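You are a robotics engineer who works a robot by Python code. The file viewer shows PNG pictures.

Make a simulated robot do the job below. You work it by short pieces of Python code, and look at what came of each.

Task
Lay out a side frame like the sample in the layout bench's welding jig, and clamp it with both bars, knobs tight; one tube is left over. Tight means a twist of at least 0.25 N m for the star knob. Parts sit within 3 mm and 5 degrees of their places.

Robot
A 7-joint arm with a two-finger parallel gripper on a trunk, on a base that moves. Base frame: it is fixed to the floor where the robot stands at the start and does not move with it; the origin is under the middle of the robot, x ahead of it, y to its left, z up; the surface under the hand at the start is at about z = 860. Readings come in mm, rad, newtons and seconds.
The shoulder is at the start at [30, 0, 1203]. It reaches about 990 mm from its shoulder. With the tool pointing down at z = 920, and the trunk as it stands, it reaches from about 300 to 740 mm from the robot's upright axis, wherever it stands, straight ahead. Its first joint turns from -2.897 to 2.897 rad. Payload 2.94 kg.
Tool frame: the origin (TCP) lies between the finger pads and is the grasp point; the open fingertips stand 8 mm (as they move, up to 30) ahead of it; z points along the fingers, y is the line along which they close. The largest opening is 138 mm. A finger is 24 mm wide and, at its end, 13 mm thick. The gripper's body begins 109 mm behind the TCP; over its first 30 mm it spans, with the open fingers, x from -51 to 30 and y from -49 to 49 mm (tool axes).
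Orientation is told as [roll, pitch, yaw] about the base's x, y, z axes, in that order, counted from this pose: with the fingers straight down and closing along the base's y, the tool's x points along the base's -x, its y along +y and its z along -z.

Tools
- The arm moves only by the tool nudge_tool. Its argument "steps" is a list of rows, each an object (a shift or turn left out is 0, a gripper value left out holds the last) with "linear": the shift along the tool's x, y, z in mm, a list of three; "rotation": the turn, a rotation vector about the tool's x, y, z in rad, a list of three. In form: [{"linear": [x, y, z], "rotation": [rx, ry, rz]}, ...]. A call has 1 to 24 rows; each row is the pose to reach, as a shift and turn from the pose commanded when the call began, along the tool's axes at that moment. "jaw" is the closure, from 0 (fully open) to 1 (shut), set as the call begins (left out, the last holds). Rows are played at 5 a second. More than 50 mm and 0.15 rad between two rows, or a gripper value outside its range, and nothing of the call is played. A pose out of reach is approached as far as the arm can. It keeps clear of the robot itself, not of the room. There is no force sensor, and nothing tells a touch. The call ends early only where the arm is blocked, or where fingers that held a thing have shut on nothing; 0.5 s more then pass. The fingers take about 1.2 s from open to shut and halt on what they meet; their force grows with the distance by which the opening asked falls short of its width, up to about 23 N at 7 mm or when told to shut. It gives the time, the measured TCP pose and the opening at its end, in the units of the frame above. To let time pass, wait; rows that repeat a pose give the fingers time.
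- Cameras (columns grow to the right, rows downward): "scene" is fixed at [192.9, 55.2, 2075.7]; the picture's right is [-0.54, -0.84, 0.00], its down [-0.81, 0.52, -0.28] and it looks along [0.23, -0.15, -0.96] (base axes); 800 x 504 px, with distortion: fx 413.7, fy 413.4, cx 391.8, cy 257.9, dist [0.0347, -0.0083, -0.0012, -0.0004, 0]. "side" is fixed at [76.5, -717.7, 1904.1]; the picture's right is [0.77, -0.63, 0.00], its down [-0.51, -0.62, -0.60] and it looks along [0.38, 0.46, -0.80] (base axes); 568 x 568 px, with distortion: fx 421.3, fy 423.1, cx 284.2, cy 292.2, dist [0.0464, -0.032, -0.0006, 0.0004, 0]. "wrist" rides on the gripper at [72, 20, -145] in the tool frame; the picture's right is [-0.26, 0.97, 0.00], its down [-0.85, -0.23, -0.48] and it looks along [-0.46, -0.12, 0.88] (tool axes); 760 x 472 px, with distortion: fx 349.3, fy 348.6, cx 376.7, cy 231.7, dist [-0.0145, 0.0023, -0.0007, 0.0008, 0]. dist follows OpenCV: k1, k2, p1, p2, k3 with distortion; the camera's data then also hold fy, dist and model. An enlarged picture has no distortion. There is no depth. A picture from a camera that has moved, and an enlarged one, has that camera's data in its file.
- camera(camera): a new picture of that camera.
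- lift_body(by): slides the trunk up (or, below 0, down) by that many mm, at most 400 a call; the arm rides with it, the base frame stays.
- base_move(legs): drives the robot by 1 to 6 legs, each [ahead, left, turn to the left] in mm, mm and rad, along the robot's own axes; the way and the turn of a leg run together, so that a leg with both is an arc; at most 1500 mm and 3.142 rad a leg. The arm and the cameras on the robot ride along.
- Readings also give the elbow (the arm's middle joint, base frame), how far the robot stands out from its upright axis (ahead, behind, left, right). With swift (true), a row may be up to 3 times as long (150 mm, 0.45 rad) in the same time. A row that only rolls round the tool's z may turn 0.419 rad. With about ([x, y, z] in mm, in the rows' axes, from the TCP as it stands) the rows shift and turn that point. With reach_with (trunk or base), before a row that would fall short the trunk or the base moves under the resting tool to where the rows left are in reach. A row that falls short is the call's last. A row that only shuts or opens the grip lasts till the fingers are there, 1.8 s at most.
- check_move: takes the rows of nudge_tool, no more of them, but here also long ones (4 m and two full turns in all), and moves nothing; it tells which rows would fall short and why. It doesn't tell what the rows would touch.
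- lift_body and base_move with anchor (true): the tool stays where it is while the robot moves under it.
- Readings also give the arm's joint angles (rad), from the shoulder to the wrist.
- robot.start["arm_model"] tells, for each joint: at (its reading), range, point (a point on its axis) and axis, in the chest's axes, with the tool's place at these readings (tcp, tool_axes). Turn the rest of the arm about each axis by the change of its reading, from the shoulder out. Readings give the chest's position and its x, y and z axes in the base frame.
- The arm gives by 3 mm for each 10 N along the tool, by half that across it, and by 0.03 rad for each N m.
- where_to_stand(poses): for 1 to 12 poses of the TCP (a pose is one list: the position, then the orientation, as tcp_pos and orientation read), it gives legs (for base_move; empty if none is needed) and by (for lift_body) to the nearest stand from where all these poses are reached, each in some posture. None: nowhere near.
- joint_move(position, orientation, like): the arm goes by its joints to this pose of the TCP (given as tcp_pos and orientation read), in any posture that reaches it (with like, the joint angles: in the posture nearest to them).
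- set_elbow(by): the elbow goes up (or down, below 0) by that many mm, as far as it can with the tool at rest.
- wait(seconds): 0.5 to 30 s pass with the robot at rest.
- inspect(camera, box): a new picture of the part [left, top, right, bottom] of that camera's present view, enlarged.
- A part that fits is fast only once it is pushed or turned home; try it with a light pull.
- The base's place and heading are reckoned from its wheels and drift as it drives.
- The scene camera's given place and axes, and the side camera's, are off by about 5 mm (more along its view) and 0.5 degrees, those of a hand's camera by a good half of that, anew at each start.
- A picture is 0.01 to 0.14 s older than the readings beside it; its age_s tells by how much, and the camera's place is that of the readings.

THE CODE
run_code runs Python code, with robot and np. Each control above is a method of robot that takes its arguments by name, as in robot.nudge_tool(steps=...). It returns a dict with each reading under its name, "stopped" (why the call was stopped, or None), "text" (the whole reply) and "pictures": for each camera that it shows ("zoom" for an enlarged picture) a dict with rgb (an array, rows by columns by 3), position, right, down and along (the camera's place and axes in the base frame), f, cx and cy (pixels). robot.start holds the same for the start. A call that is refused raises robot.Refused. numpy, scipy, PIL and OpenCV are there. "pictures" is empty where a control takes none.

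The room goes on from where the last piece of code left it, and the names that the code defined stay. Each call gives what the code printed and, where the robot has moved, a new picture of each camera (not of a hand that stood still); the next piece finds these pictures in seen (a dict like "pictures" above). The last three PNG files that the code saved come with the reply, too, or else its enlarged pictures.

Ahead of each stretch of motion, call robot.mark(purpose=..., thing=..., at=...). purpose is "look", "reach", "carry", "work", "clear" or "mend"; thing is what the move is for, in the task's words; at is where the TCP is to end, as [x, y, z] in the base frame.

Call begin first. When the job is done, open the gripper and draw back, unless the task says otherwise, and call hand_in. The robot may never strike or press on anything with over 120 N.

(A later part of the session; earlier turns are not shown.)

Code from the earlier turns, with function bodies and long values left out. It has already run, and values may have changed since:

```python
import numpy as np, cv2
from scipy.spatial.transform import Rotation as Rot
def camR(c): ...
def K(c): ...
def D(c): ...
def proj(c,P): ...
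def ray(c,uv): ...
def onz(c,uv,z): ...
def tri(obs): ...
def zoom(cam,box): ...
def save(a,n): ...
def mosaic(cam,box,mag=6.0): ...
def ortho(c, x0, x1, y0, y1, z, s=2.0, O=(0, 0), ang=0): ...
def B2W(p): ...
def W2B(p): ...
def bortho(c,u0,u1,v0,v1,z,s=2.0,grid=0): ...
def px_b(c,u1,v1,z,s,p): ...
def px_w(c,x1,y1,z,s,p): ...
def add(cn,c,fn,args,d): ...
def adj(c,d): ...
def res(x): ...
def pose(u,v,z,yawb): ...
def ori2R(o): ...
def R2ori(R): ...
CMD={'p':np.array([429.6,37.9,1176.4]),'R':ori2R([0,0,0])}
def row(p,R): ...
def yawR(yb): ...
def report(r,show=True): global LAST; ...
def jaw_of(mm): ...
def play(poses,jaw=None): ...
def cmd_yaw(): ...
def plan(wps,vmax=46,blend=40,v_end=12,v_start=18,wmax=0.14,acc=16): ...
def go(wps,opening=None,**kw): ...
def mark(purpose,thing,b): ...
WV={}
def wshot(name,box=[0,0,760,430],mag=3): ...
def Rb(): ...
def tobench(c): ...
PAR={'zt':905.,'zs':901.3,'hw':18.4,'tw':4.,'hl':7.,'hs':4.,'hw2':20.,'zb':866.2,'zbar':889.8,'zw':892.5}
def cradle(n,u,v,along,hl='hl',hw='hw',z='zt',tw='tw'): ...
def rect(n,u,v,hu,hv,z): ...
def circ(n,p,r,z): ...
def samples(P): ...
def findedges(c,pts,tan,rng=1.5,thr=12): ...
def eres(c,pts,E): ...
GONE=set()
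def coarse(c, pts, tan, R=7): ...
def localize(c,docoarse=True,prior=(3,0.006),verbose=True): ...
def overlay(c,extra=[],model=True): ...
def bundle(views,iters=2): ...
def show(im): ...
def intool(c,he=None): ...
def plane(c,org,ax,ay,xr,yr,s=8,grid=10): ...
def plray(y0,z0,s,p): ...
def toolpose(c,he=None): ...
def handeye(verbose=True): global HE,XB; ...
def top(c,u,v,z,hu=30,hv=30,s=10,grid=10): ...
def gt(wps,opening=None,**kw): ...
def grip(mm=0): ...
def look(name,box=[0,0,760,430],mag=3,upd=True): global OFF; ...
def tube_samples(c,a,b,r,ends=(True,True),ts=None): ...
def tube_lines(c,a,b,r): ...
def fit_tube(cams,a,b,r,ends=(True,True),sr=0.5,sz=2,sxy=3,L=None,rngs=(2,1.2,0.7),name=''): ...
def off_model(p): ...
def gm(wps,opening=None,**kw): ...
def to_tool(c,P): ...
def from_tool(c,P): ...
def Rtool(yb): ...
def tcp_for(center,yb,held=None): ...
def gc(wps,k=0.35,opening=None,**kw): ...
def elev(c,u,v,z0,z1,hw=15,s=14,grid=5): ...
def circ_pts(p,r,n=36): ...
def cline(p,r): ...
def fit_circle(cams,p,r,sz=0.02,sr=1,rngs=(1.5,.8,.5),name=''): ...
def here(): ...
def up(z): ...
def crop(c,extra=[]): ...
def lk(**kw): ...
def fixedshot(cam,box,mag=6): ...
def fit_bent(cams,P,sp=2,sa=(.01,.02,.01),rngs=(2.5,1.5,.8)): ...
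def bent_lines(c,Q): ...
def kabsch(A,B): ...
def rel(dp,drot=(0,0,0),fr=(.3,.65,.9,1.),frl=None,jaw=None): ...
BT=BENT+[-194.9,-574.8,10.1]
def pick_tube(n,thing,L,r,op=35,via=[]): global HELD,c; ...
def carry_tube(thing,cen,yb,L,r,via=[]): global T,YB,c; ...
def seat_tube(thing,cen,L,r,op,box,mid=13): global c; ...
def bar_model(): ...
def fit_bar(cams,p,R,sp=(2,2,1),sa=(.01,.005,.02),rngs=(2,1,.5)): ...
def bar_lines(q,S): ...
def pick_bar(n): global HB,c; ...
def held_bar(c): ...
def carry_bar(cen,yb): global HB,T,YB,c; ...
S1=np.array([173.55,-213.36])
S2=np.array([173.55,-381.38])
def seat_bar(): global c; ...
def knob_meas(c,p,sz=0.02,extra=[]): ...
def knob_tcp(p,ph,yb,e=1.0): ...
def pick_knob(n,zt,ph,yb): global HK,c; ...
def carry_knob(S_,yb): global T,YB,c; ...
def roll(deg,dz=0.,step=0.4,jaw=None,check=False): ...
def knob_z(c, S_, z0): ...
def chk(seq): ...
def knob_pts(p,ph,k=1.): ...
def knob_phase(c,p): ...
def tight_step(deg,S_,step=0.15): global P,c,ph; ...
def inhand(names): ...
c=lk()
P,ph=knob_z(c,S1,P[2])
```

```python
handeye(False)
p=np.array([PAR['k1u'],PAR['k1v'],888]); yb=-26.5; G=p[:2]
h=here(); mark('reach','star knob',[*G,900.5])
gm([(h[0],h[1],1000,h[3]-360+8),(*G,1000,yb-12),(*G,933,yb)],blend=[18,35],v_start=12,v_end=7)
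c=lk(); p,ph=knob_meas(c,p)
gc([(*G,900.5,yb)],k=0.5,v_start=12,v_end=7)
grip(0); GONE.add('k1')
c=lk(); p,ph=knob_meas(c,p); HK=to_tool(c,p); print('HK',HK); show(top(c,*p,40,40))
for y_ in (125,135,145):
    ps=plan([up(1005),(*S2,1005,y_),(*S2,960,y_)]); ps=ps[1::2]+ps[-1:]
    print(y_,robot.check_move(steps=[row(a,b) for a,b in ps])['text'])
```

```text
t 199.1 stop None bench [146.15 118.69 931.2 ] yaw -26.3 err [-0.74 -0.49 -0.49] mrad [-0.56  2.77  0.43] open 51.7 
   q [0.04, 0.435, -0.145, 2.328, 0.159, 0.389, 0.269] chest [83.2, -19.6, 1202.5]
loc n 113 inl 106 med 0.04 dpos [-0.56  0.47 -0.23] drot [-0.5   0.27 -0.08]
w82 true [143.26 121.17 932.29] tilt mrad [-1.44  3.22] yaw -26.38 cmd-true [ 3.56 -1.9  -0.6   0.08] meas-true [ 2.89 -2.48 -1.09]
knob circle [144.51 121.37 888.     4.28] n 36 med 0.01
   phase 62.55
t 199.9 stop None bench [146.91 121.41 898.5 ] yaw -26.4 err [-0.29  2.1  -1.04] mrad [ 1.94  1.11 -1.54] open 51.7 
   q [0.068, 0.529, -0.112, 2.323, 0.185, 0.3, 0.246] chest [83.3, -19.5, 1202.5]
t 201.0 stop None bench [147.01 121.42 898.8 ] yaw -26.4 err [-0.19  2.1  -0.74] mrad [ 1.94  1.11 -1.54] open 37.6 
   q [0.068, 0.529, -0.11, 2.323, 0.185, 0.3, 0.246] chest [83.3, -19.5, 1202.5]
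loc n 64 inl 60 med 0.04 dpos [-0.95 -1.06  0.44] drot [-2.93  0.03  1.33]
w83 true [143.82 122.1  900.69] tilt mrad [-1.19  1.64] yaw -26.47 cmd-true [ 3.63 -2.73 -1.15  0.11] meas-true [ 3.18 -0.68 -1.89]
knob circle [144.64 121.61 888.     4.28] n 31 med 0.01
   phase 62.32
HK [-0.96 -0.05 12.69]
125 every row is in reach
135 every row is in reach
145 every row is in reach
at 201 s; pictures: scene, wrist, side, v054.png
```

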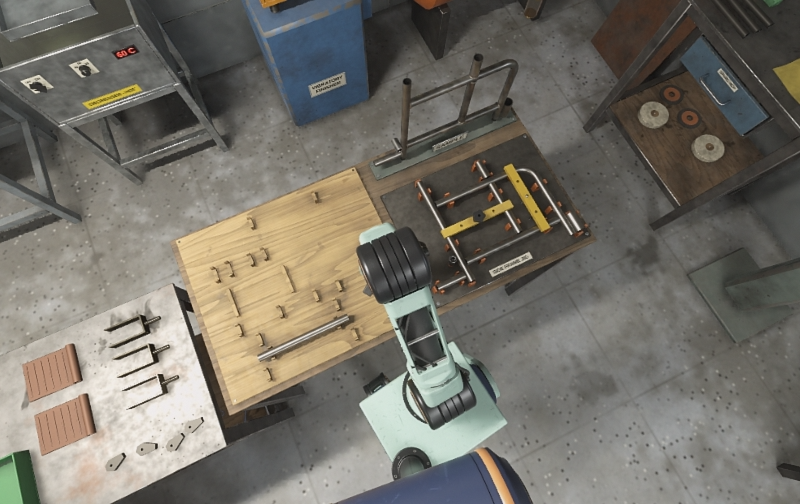

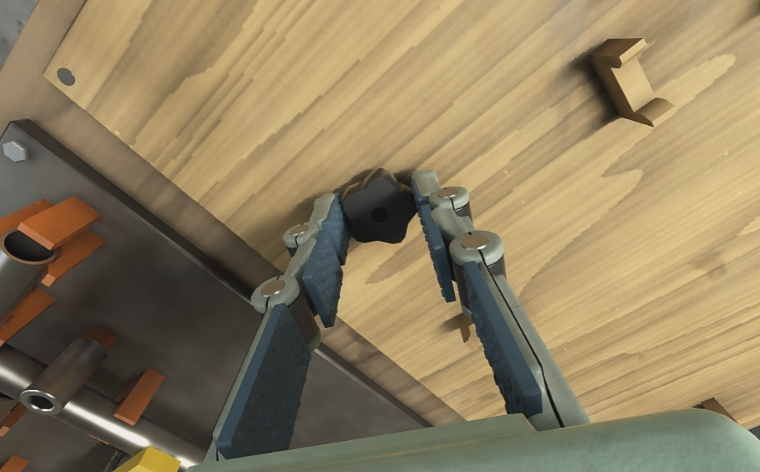

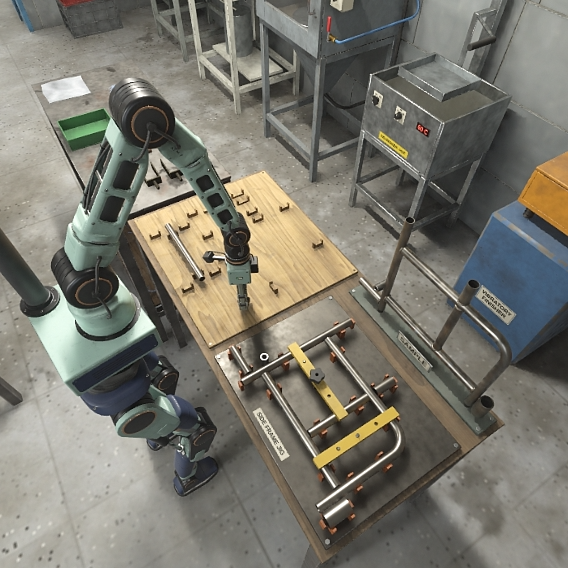

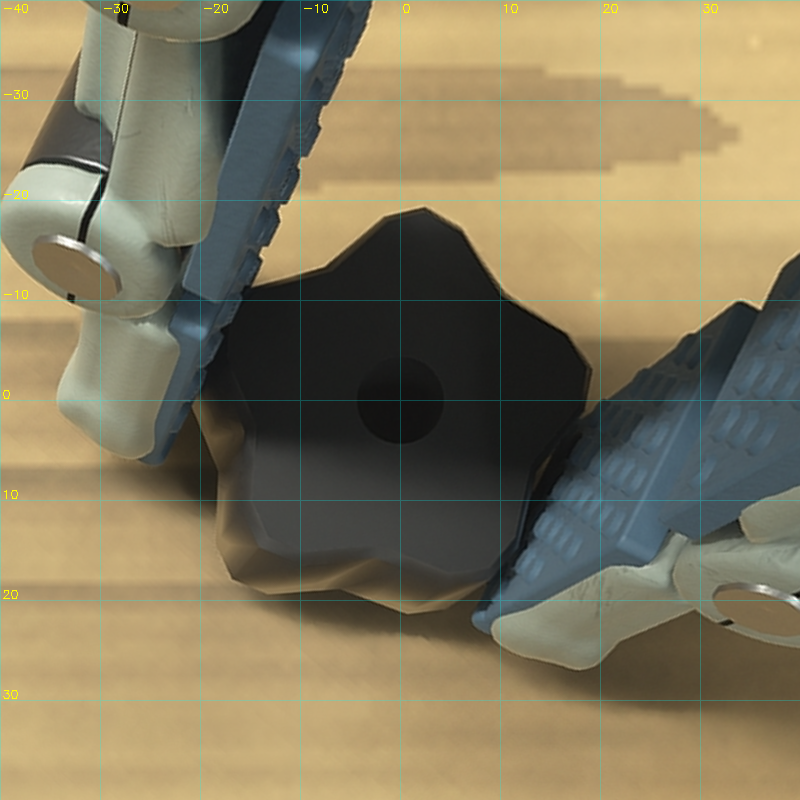

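```python
carry_knob(S2,132)
for a in (360,378,396): print(a,chk(np.linspace(0,a,19)[1:]))
crop(c)
```

```text
[ 174.16 -382.13  958.69]
t 206.3 stop None bench [ 175.86 -385.58  988.  ] yaw 132.1 err [-1.63 -1.23  1.07] mrad [-1.64 -1.14 -1.92] open 37.6 
   q [1.335, 1.002, 0.52, 1.096, -0.475, 1.154, -3.009] chest [82.7, -17.9, 1204.2]
t 206.9 stop None bench [ 175.83 -384.58  978.3 ] yaw 132.0 err [-1.53 -0.23  0.94] mrad [-3.28 -2.29 -3.92] open 37.6 
   q [1.333, 1.011, 0.513, 1.105, -0.476, 1.134, -3.004] chest [82.7, -17.8, 1204.1]
loc n 236 inl 229 med 0.00 dpos [ 0.56 -0.3  -0.62] drot [0.75 0.7  0.36]
w84 true [ 173.1  -382.74  979.08] tilt mrad [-2.27 -1.7 ] yaw 131.90 cmd-true [ 4.22 -1.42 -1.72  0.3 ] meas-true [ 2.73 -1.84 -0.78]
[ 172.52 -382.03  966.39]
t 207.7 stop None bench [ 177.18 -384.91  966.8 ] yaw 132.0 err [-0.8  -0.97  1.14] mrad [-1.64 -1.14 -4.83] open 37.6 
   q [1.33, 1.025, 0.508, 1.11, -0.48, 1.115, -3.0] chest [82.8, -18.0, 1204.1]
loc n 237 inl 229 med 0.00 dpos [-0.33  0.92 -0.11] drot [-0.13 -0.21  0.38]
w85 true [ 173.69 -381.99  968.  ] tilt mrad [-1.67 -1.27] yaw 131.90 cmd-true [ 4.17 -1.86 -2.34  0.36] meas-true [ 3.5  -2.92 -1.2 ]
[ 173.1  -381.27  955.31]
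knob circle [ 173.09 -381.26  955.31    4.28] n 36 med 0.00
   phase 6.56
360 every row is in reach
378 every row is in reach
396 would fall short: row 18 (row 18: joint 7 at its end (1 is at the shoulder); short by 0.0 mm and 0.087 rad; another posture of the arm reaches the last pose; with reach_with the robot looks for a place from which the rows are in reach)
at 208 s; pictures: scene, wrist, side, v055.png
```

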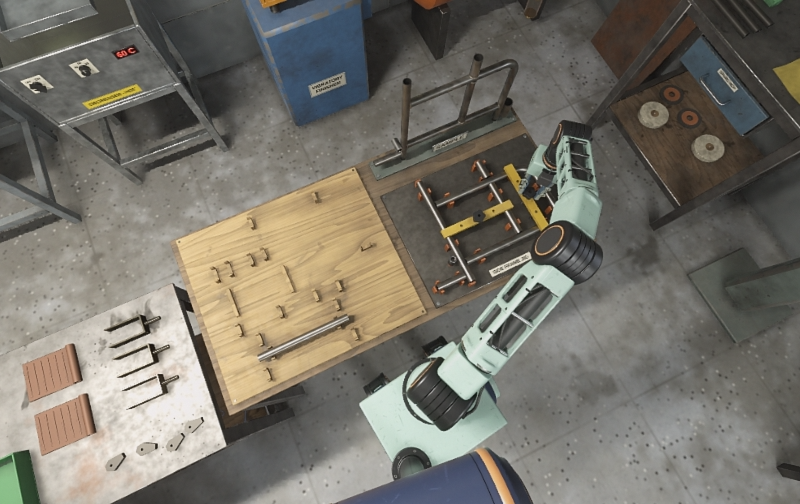

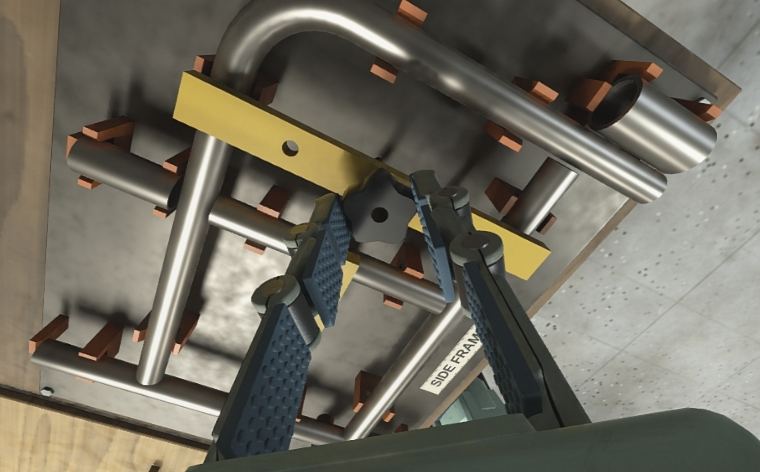

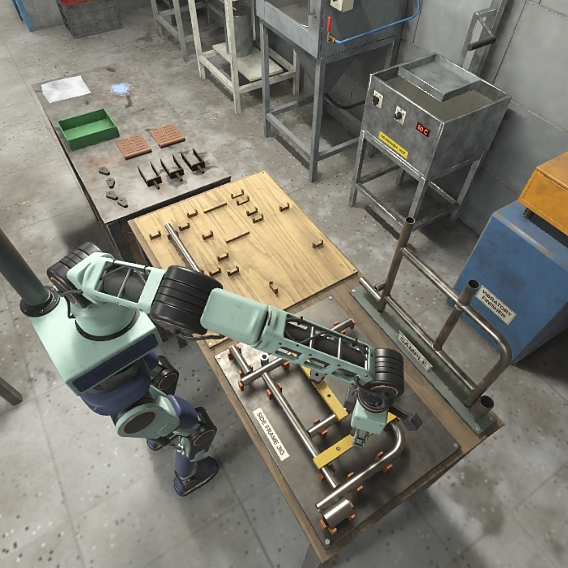

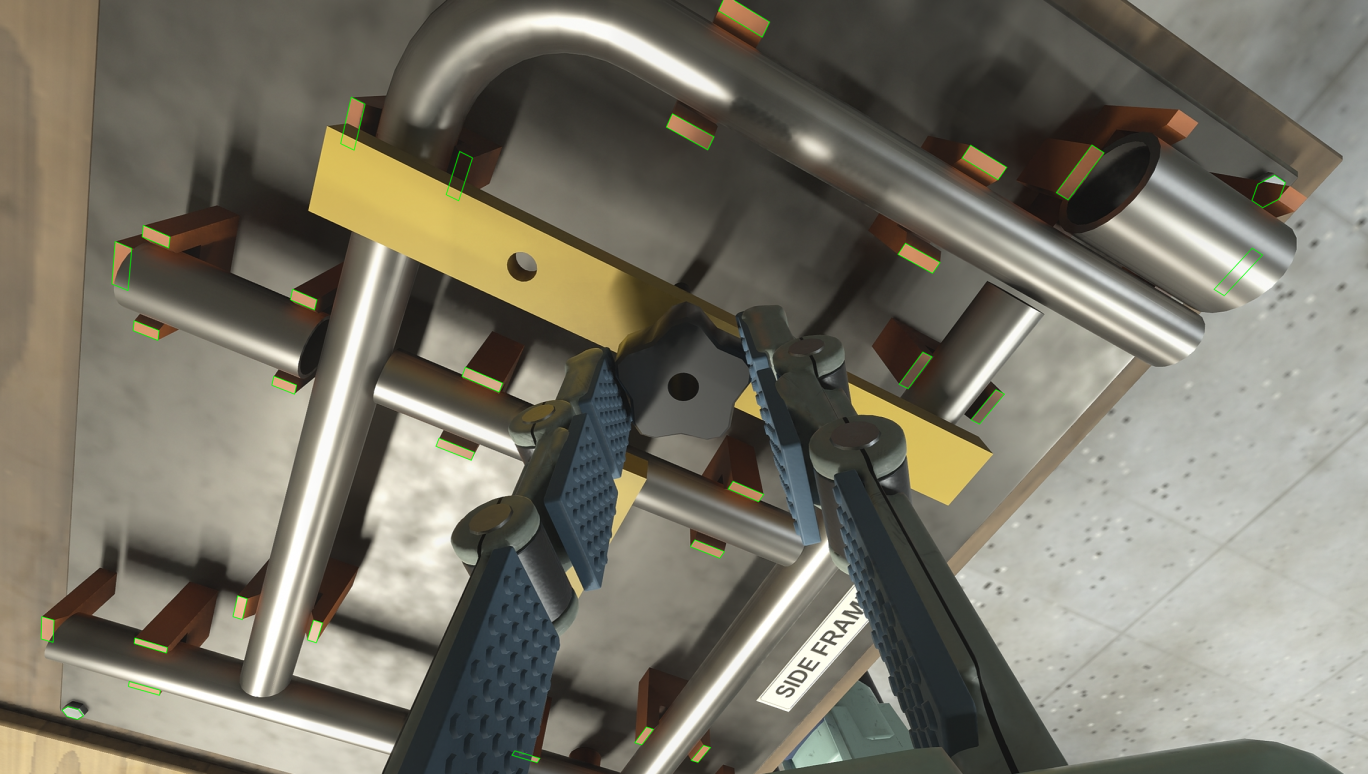

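```python
rel([0.35,-0.05,-6.3],fr=(.3,.65,1),frl=(1,1,1))
c=lk(); e=from_tool(c,HK); print(e); P,ph=knob_z(c,S2,e[2])
assert abs(P[2]-950.9)<0.6
mark('work','star knob',[*S2,959])
def roll_about(deg,dz,step,h):
    a=np.radians(deg); n=int(np.ceil(abs(a)/step)); h=np.array([h[0],h[1],0]); steps=[]
    for f in np.arange(1,n+1)/n:
        l=h-Rot.from_rotvec([0,0,a*f]).apply(h)+[0,0,dz*f]
        steps.append({'linear':[float(v) for v in l],'rotation':[0,0,float((a*f+np.pi)%(2*np.pi)-np.pi)]})
    out=robot.nudge_tool(steps=steps)
    CMD['p']=CMD['p']+CMD['R']@l; CMD['R']=CMD['R']@Rot.from_rotvec([0,0,a]).as_matrix(); report(out)
try: roll_about(384,0.5,.33,HK)
except robot.Refused as ex:
    print('refused',ex); roll(384,0.5,.33)
c=lk(); P,ph=knob_z(c,S2,P[2]-1.33); show(top(c,*P,40,40))
print(chk(np.linspace(0,-396,19)[1:]))
```

```text
t 208.7 stop None bench [ 175.97 -384.06  962.3 ] yaw 132.0 err [-2.24  0.13  2.94] mrad [-2.14 -3.93 -4.83] open 37.6 
   q [1.33, 1.031, 0.506, 1.11, -0.482, 1.108, -3.0] chest [82.5, -17.6, 1204.2]
loc n 236 inl 225 med 0.01 dpos [ 1.4   0.05 -0.03] drot [-0.17  0.79  0.5 ]
w86 true [ 174.05 -382.02  963.61] tilt mrad [-1.86 -3.1 ] yaw 131.90 cmd-true [ 4.15 -1.89 -4.25  0.35] meas-true [ 1.92 -2.04 -1.31]
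[ 173.48 -381.29  950.92]
knob circle [ 173.53 -381.48  950.92    4.28] n 36 med 0.00
  knob top [ 173.5  -381.41  950.76] r 4.288561463359938 phase 6.76 in hand 18.856746295887646 HK [-0.87  0.02 12.85]
t 213.6 stop None bench [ 176.25 -383.92  961.7 ] yaw 107.9 err [-1.56  0.37  2.84] mrad [ 0.75 -3.93 -5.95] open 37.6 
   q [0.642, 1.178, -0.944, 1.108, 0.911, 1.251, 3.016] chest [82.6, -17.7, 1204.4]
loc n 153 inl 146 med 0.05 dpos [ 0.68 -0.37 -0.86] drot [-0.01  0.17  0.39]
w87 true [ 173.71 -382.26  962.17] tilt mrad [ 1.17 -3.36] yaw 107.83 cmd-true [ 4.13 -1.83 -3.3   0.42] meas-true [ 2.54 -1.66 -0.47]
knob circle [ 173.49 -381.41  949.43    4.29] n 36 med 0.00
  knob top [ 173.49 -381.38  949.37] r 4.287177273432747 phase 55.11 in hand 19.277649579573662 HK [-0.9  -0.01 12.8 ]
every row is in reach
at 214 s; pictures: scene, wrist, side, v056.png
```

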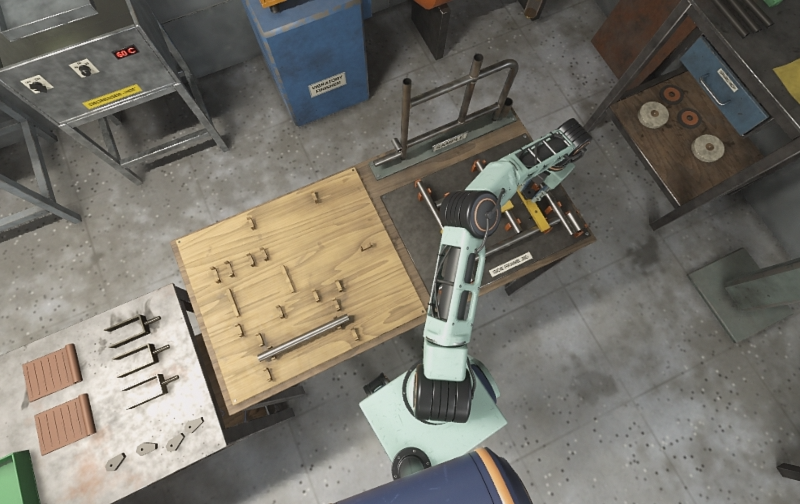

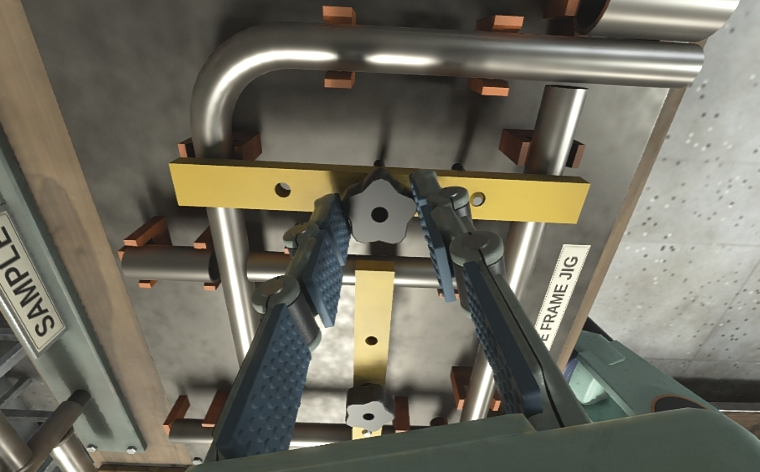

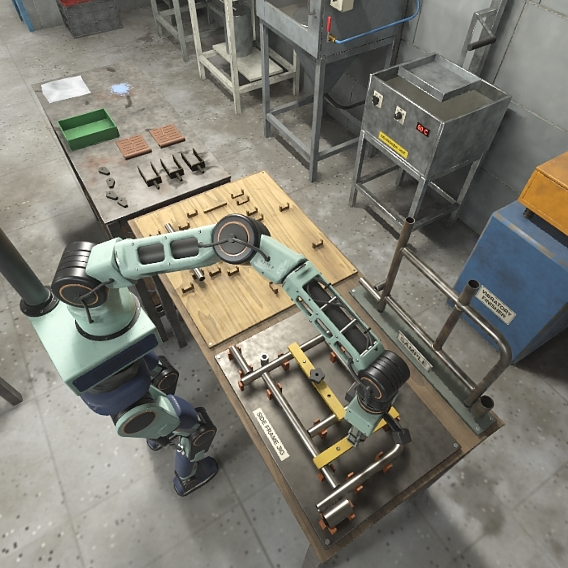

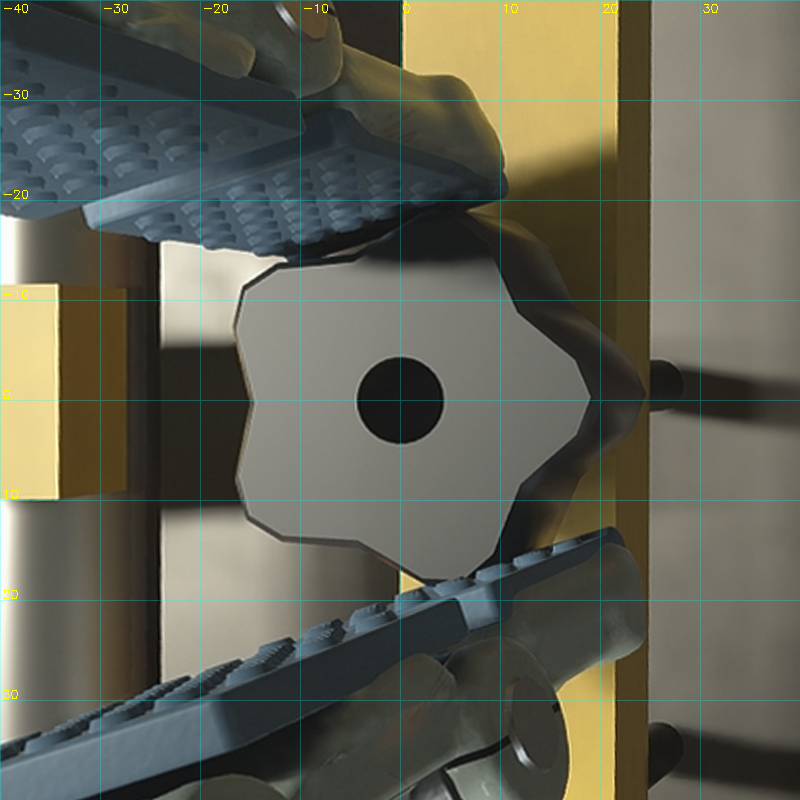

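```python
def roll2(deg,d,step=.4):
    a=np.radians(deg); n=int(np.ceil(abs(a)/step)); dw=Rb()@np.array(d,float); l=CMD['R'].T@dw
    out=robot.nudge_tool(steps=[{'linear':[float(v*f) for v in l],'rotation':[0,0,float((a*f+np.pi)%(2*np.pi)-np.pi)]} for f in np.arange(1,n+1)/n])
    CMD['p']=CMD['p']+dw; CMD['R']=CMD['R']@Rot.from_rotvec([0,0,a]).as_matrix(); report(out); assert out['stopped'] is None
grip(50); roll2(-360,[-.4,.9,1.]); grip(0)
roll2(360,[0,0,-1.25],.38)
c=lk(); P,ph=knob_z(c,S2,P[2]-1.25)
grip(50); roll2(-396,[0,0,0]); grip(0)
roll2(396,[0,0,-1.4],.38)
c=lk(); P,ph=knob_z(c,S2,P[2]-1.38)
assert 946.4<P[2]<947.2
grip(50); roll2(-396,[0,0,0]); grip(0)
roll2(270,[0,0,-.95],.35)
c=lk(); P,ph=knob_z(c,S2,P[2]-.94); show(top(c,*P,40,40))
q,S=fit_bar([c],np.r_[S2,923.8],Rot.from_euler('z',-np.pi/2).as_matrix(),sp=(1,1,2))
```

```text
t 214.5 stop None bench [ 176.82 -383.65  960.1 ] yaw 108.4 err [-0.96  0.57  1.24] mrad [-0.02 -5.1   3.05] open 50.4 
   q [0.642, 1.178, -0.942, 1.11, 0.911, 1.25, 3.007] chest [82.7, -17.9, 1204.3]
t 218.3 stop None bench [ 175.79 -384.28  961.7 ] yaw 108.7 err [-1.78 -0.88  1.84] mrad [-2.55  2.55  8.04] open 50.4 
   q [1.199, 0.983, 0.239, 1.121, -0.232, 1.059, -2.717] chest [82.7, -17.9, 1203.8]
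t 219.3 stop None bench [ 176.26 -384.02  961.8 ] yaw 108.2 err [-1.28 -0.68  1.94] mrad [-5.7  -2.12 -0.95] open 37.3 
   q [1.197, 0.983, 0.239, 1.122, -0.23, 1.058, -2.71] chest [82.7, -17.9, 1203.8]
t 223.1 stop None bench [ 176.73 -382.95  961.  ] yaw 108.3 err [-0.68  0.32  2.39] mrad [-3.93 -0.77  1.05] open 37.3 
   q [0.634, 1.176, -0.949, 1.117, 0.909, 1.248, 3.009] chest [82.2, -18.5, 1202.7]
loc n 151 inl 144 med 0.04 dpos [ 0.14 -0.21 -0.62] drot [0.01 1.45 0.38]
w88 true [ 173.47 -381.13  961.71] tilt mrad [-3.83  0.47] yaw 108.23 cmd-true [ 3.98 -2.05 -3.1   0.02] meas-true [ 3.27 -1.82 -0.71]
knob circle [ 173.49 -381.4   948.12    4.29] n 36 med 0.00
  knob top [ 173.49 -381.38  948.09] r 4.287307904529376 phase 56.09 in hand 19.856608526123154 HK [ 0.2   0.03 13.62]
t 223.9 stop None bench [ 176.59 -383.38  959.2 ] yaw 108.3 err [-0.88 -0.08  0.59] mrad [-3.93 -0.77  1.05] open 49.7 
   q [0.634, 1.176, -0.948, 1.119, 0.909, 1.244, 3.009] chest [82.3, -18.6, 1202.7]
t 228.3 stop None bench [ 175.63 -383.8   959.9 ] yaw 144.1 err [-1.88 -0.38  1.29] mrad [-1.51  2.78 -2.27] open 49.7 
   q [1.527, 1.197, 0.997, 1.114, -0.96, 1.272, -3.005] chest [82.2, -18.6, 1202.8]
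t 229.4 stop None bench [ 175.8  -383.58  959.7 ] yaw 144.1 err [-1.68 -0.18  1.09] mrad [-1.51  2.78 -2.27] open 37.5 
   q [1.527, 1.197, 0.993, 1.115, -0.956, 1.271, -3.005] chest [82.3, -18.6, 1202.7]
t 233.9 stop None bench [ 176.7  -383.46  959.3 ] yaw 107.9 err [-0.78 -0.18  2.09] mrad [  9.13 -10.47  -6.99] open 37.5 
   q [0.651, 1.175, -0.929, 1.107, 0.904, 1.251, 3.018] chest [82.2, -18.5, 1203.2]
loc n 155 inl 148 med 0.04 dpos [ 0.17  0.17 -0.5 ] drot [-1.51  1.77  1.52]
w89 true [ 173.33 -381.48  960.02] tilt mrad [ 8.78 -7.23] yaw 107.84 cmd-true [ 4.12 -1.71 -2.81  0.41] meas-true [ 3.37 -1.98 -0.72]
knob circle [ 173.49 -381.37  946.71    4.29] n 36 med 0.00
  knob top [ 173.49 -381.38  946.73] r 4.288491311471253 phase 20.29 in hand 56.45091672199453 HK [ 0.04 -0.06 13.29]
t 234.6 stop None bench [ 176.85 -383.85  959.  ] yaw 108.4 err [-0.68 -0.58  1.79] mrad [ 1.56 -2.75  2.05] open 50.2 
   q [0.644, 1.173, -0.93, 1.114, 0.901, 1.243, 3.012] chest [82.3, -18.6, 1203.2]
t 239.1 stop None bench [ 176.51 -383.59  959.7 ] yaw 144.0 err [-0.98 -0.28  2.49] mrad [-4.24 -0.14 -4.28] open 50.2 
   q [1.529, 1.199, 0.997, 1.117, -0.963, 1.269, -3.005] chest [82.3, -18.6, 1202.7]
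t 239.8 stop None bench [ 176.77 -383.25  959.5 ] yaw 144.0 err [-0.68  0.02  2.29] mrad [-3.51 -0.82 -4.27] open 37.3 
   q [1.527, 1.199, 0.995, 1.117, -0.96, 1.269, -3.005] chest [82.3, -18.6, 1202.6]
t 243.0 stop None bench [ 175.3  -383.54  958.8 ] yaw -125.8 err [-2.18 -0.08  2.54] mrad [-2.   -3.61 -0.88] open 37.3 
   q [1.157, 0.984, 0.159, 1.115, -0.148, 1.051, 1.328] chest [82.1, -18.5, 1202.9]
loc n 85 inl 82 med 0.00 dpos [ 1.05  0.02 -0.72] drot [ 1.17 -0.57  1.58]
w90 true [ 173.34 -381.4   959.32] tilt mrad [-0.4  -4.13] yaw -125.81 cmd-true [ 4.11 -1.78 -3.06  0.06] meas-true [ 1.96 -2.13 -0.52]
knob circle [ 173.46 -381.41  945.79    4.3 ] n 36 med 0.00
  knob top [ 173.53 -381.35  945.97] r 4.293766321008936 phase 36.54 in hand 18.348853966696595 HK [ 0.13  0.07 13.35]
bar top centre [ 172.81 -381.89  923.3 ] rpy deg [  0.27  -0.35 -90.11] n 47 med 0.03
at 243 s; pictures: scene, wrist, side, v057.png
```

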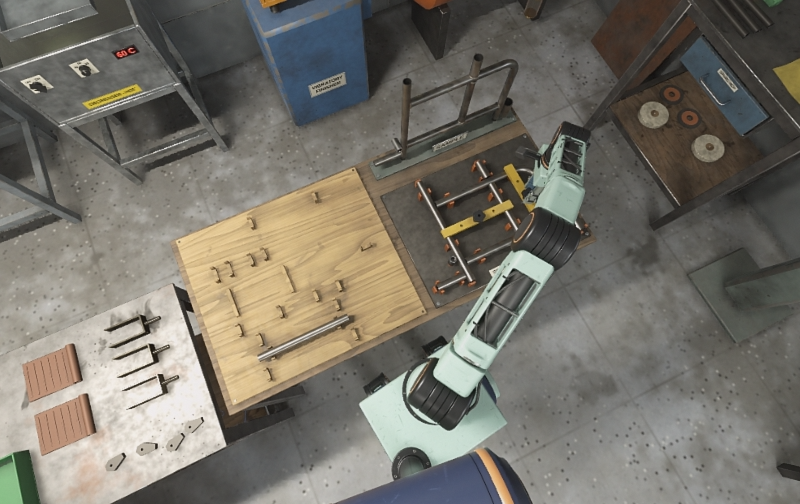

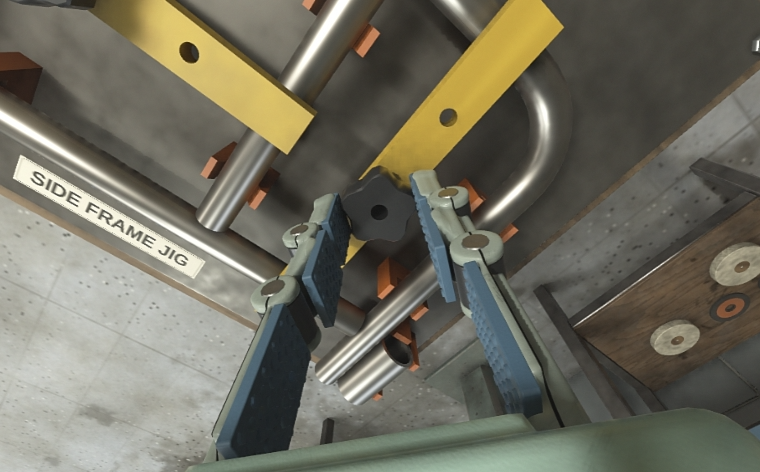

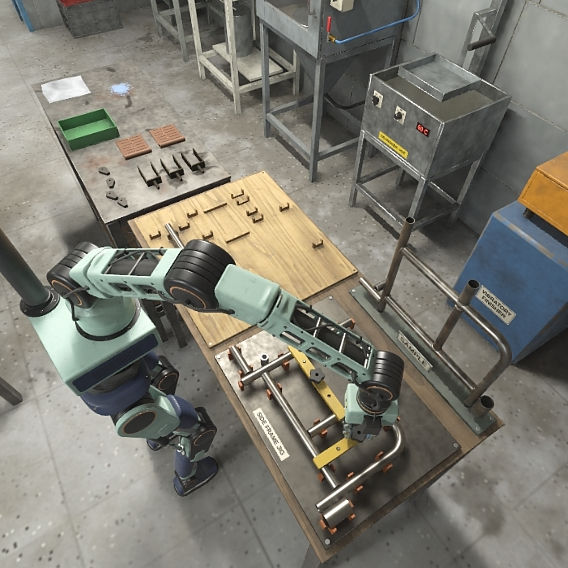

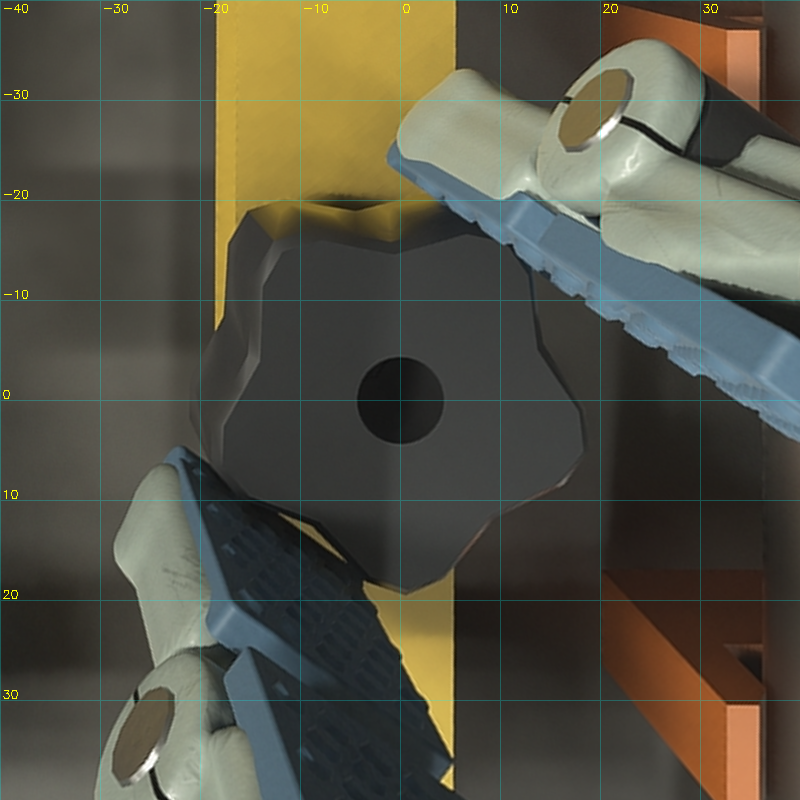

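```python
tight_step(58,S2,0.14)
inhand(['w90','w91'])
```

```text
t 245.0 stop None bench [ 175.26 -383.24  958.6 ] yaw 176.6 err [-2.18  0.22  2.34] mrad [-4.49 -2.19  5.22] open 37.3 
   q [1.045, 0.977, -0.056, 1.122, 0.056, 1.04, 2.225] chest [82.2, -18.4, 1203.0]
loc n 158 inl 150 med 0.00 dpos [ 1.05  0.01 -0.63] drot [ 0.54 -1.85  2.55]
w91 true [ 173.35 -381.29  959.18] tilt mrad [-3.67 -4.34] yaw 176.60 cmd-true [ 4.1  -1.9  -2.92 -0.34] meas-true [ 1.91 -1.95 -0.58]
knob circle [ 173.61 -381.44  945.97    4.29] n 36 med 0.00
  knob top [ 173.54 -381.42  945.81] r 4.298831690400995 phase 52.73 in hand 20.13336216956185 HK [ 0.13  0.07 13.37]
at 245 s; pictures: scene, wrist, side, v058.png
```

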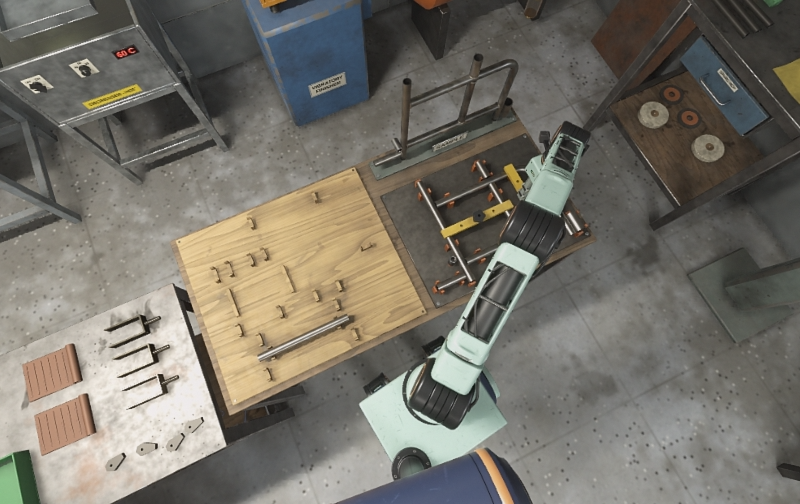

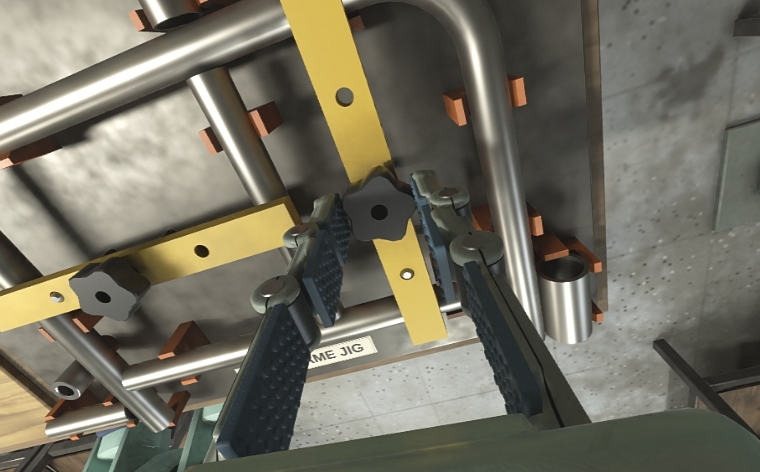

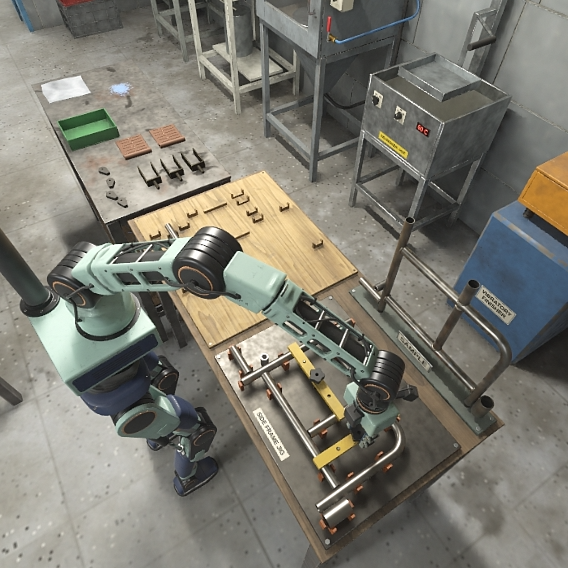

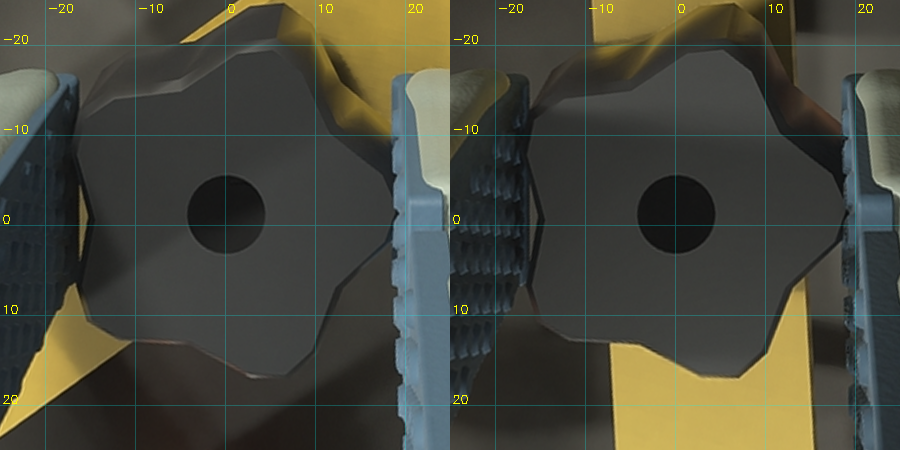

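```python
tight_step(20,S2,0.12)
inhand(['w90','w91','w92'])
```

```text
t 245.9 stop None bench [ 175.15 -383.15  958.6 ] yaw 157.0 err [-2.28  0.32  2.34] mrad [-4.62 -1.92 13.28] open 37.3 
   q [1.002, 0.979, -0.138, 1.124, 0.133, 1.042, 2.524] chest [82.3, -18.6, 1202.9]
loc n 166 inl 156 med 0.00 dpos [ 1.27  0.08 -0.75] drot [-0.27 -0.97  2.88]
w92 true [ 173.26 -381.25  959.11] tilt mrad [-4.63 -3.22] yaw 157.08 cmd-true [ 4.18 -1.94 -2.84 -0.83] meas-true [ 1.88 -1.91 -0.51]
knob circle [ 173.55 -381.46  945.81    4.3 ] n 36 med 0.00
  knob top [ 173.51 -381.43  945.71] r 4.3030533414003385 phase 34.54 in hand 21.462291071399534 HK [ 0.24  0.03 13.4 ]
at 246 s; pictures: scene, wrist, side, v059.png
```

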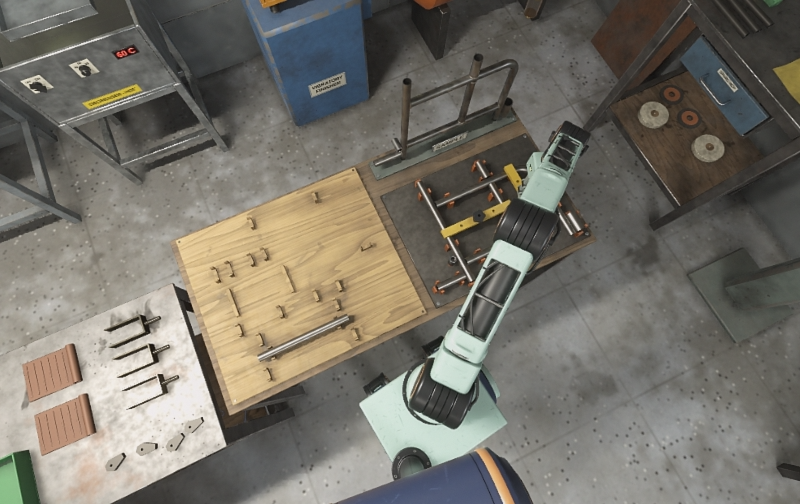

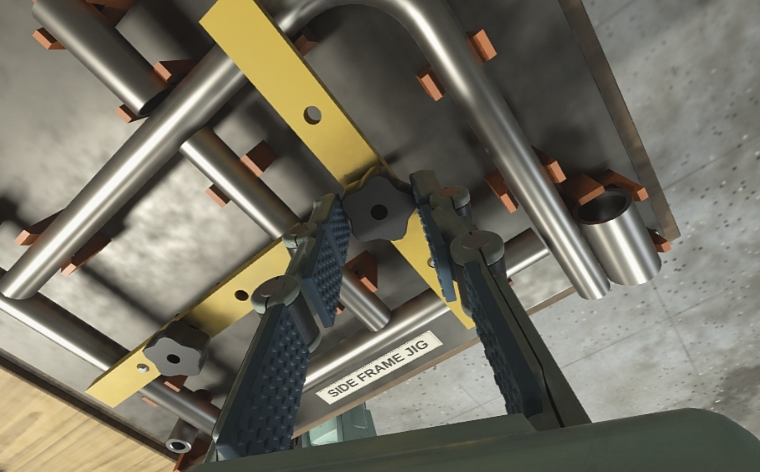

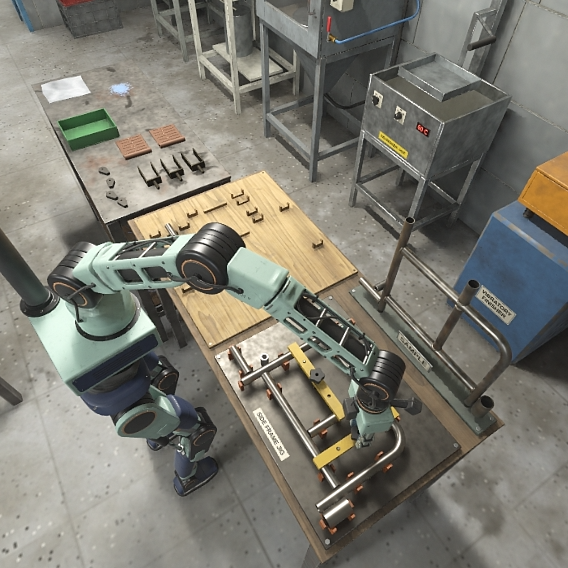

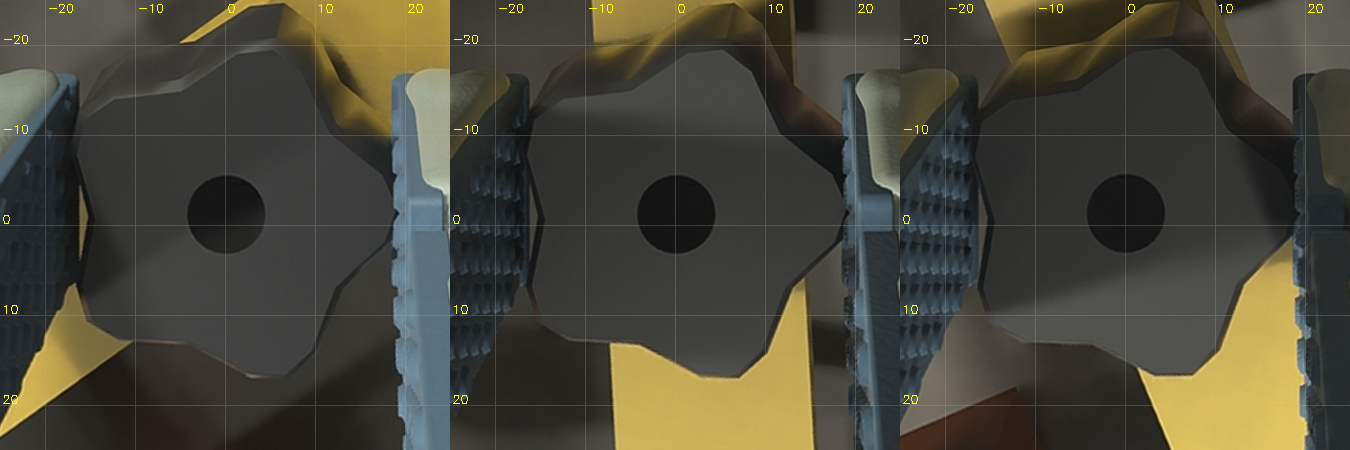

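```python
mark('clear','star knob',[120,0,1150])
grip(56)
c=lk(); P,ph=knob_z(c,S2,P[2])
h=here()
gm([(h[0],h[1],1020,h[3]-360+6),(120,0,1150,-120)],opening=138,blend=30,v_start=12,v_end=10)
Fs=fixedshot('side',[200,285,480,560]); Fc=fixedshot('scene',[375,130,600,310])
Fs=localize(Fs,False,prior=(.3,.0005)); Fc=localize(Fc,False,prior=(.3,.0005))
NOM={'upright':((14,-113.4),(363,-113.4),11),'rail':((73.5,-440.9),(73.5,-125.9),11),'strut':((86,-313.4),(261,-313.4),11),'socket':((285.6,-313.4),(344.6,-313.4),12.5),'caster':((14,-482.3),(73,-482.3),17),'lever':((38.5,-101),(38.5,-12.5),11)}
L=[]
for n,(a,b,r) in NOM.items():
    x=fit_tube([Fs,Fc],(*a,901),(*b,901),r,sr=.05,name=n); print('     off',x[:6]-np.r_[a,901,b,901]); L+=tube_lines(Fs,x[:3],x[3:6],r)
Q=fit_bent([Fs,Fc],BT); print(Q-BT)
fit_circle([Fs,Fc],(93.5,-90.4,921),10.45,sz=2,name='bush')
fit_circle([Fs,Fc],(*S1,945.8),4.28,sz=2,name='knob1'); fit_circle([Fs,Fc],(*S2,945.8),4.28,sz=2,name='knob2')
print(knob_phase(Fs,(*S1,945.8)),knob_phase(Fs,(*S2,945.8)))
fit_bar([Fs,Fc],np.r_[S1,923.8],np.eye(3)); fit_bar([Fs,Fc],np.r_[S2,923.8],Rot.from_euler('z',-np.pi/2).as_matrix())
show(Fs['rgb']); show(bortho(Fc,-30,400,-540,30,901,2.5))
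```

```text
t 246.7 stop None bench [ 175.23 -383.04  958.5 ] yaw 156.0 err [-2.18  0.42  2.24] mrad [-6.01 -2.22 -3.72] open 56.0 
   q [0.998, 0.979, -0.143, 1.124, 0.136, 1.042, 2.541] chest [82.3, -18.6, 1202.9]
loc n 173 inl 170 med 0.00 dpos [ 1.08 -0.35 -0.79] drot [ 1.2  -0.67 -0.88]
w93 true [ 173.28 -381.13  959.05] tilt mrad [-4.54 -3.33] yaw 155.89 cmd-true [ 4.16 -2.06 -2.79  0.36] meas-true [ 1.95 -1.91 -0.55]
knob circle [ 173.52 -381.42  945.71    4.29] n 36 med 0.00
  knob top [ 173.52 -381.42  945.71] r 4.291158892793397 phase 34.42 in hand 22.532047666439226 HK [ 0.27  0.13 13.34]
t 249.8 stop None bench [ 122.22   -1.58 1148.2 ] yaw -120.0 err [-0.15  0.58 -0.48] mrad [-2.2   0.41 -2.68] open 137.7 
   q [0.756, -0.023, 0.222, 2.112, 0.003, 1.052, 1.686] chest [82.3, -18.8, 1202.7]
loc n 337 inl 324 med 0.05 dpos [ 0.05 -0.33  0.04] drot [0.27 0.07 0.04]
loc n 222 inl 204 med 0.05 dpos [ 0.3  0.1 -0.2] drot [-0.11  0.2   0.02]
upright a [  13.44 -113.75  899.68] b [ 362.52 -112.69  900.55] mid [ 187.98 -113.22  900.12] L 349.08 r 10.99 n 66 med 0.05
     off [-0.56 -0.35 -1.32 -0.48  0.71 -0.45]
rail a [  73.53 -440.62  900.61] b [  72.75 -126.55  903.06] mid [  73.14 -283.58  901.83] L 314.08 r 11.01 n 80 med 0.04
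     off [ 0.03  0.28 -0.39 -0.75 -0.65  2.06]
strut a [  85.62 -313.89  900.74] b [ 260.68 -313.65  900.98] mid [ 173.15 -313.77  900.86] L 175.06 r 11.00 n 89 med 0.06
     off [-0.38 -0.49 -0.26 -0.32 -0.25 -0.02]
socket a [ 286.13 -313.3   900.85] b [ 344.83 -313.5   900.82] mid [ 315.48 -313.4   900.84] L 58.69 r 12.52 n 100 med 0.07
     off [ 0.53  0.1  -0.15  0.23 -0.1  -0.18]
caster a [  13.83 -482.4   900.91] b [  72.96 -482.86  902.47] mid [  43.4  -482.63  901.69] L 59.15 r 16.97 n 83 med 0.11
     off [-0.17 -0.1  -0.09 -0.04 -0.56  1.47]
lever a [  39.   -101.31  900.74] b [ 39.17 -12.15 899.72] mid [ 39.09 -56.73 900.23] L 89.16 r 11.04 n 64 med 0.05
     off [ 0.5  -0.31 -0.26  0.67  0.35 -1.28]
bent [[272.91, -400.23, 900.72], [272.86, -125.73, 900.72], [12.62, -453.89, 900.96], [219.52, -453.86, 900.77]] n 131 med 0.05
[[-0.59 -0.43 -0.18]
 [-0.64 -0.43 -0.18]
 [-0.58 -0.47  0.06]
 [-0.58 -0.44 -0.13]]
bush circle [ 93.32 -90.42 921.83  10.44] n 33 med 0.07
knob1 circle [ 173.46 -213.39  945.78    4.28] n 72 med 0.05
knob2 circle [ 173.54 -381.37  945.6     4.27] n 72 med 0.00
34.66 34.01
bar top centre [ 173.73 -213.31  923.85] rpy deg [ 0.1  -0.15  0.03] n 116 med 0.03
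bar top centre [ 172.85 -381.64  923.67] rpy deg [ -0.02   0.02 -90.26] n 154 med 0.04
at 250 s; pictures: scene, wrist, side, v060.png, v061.png
```

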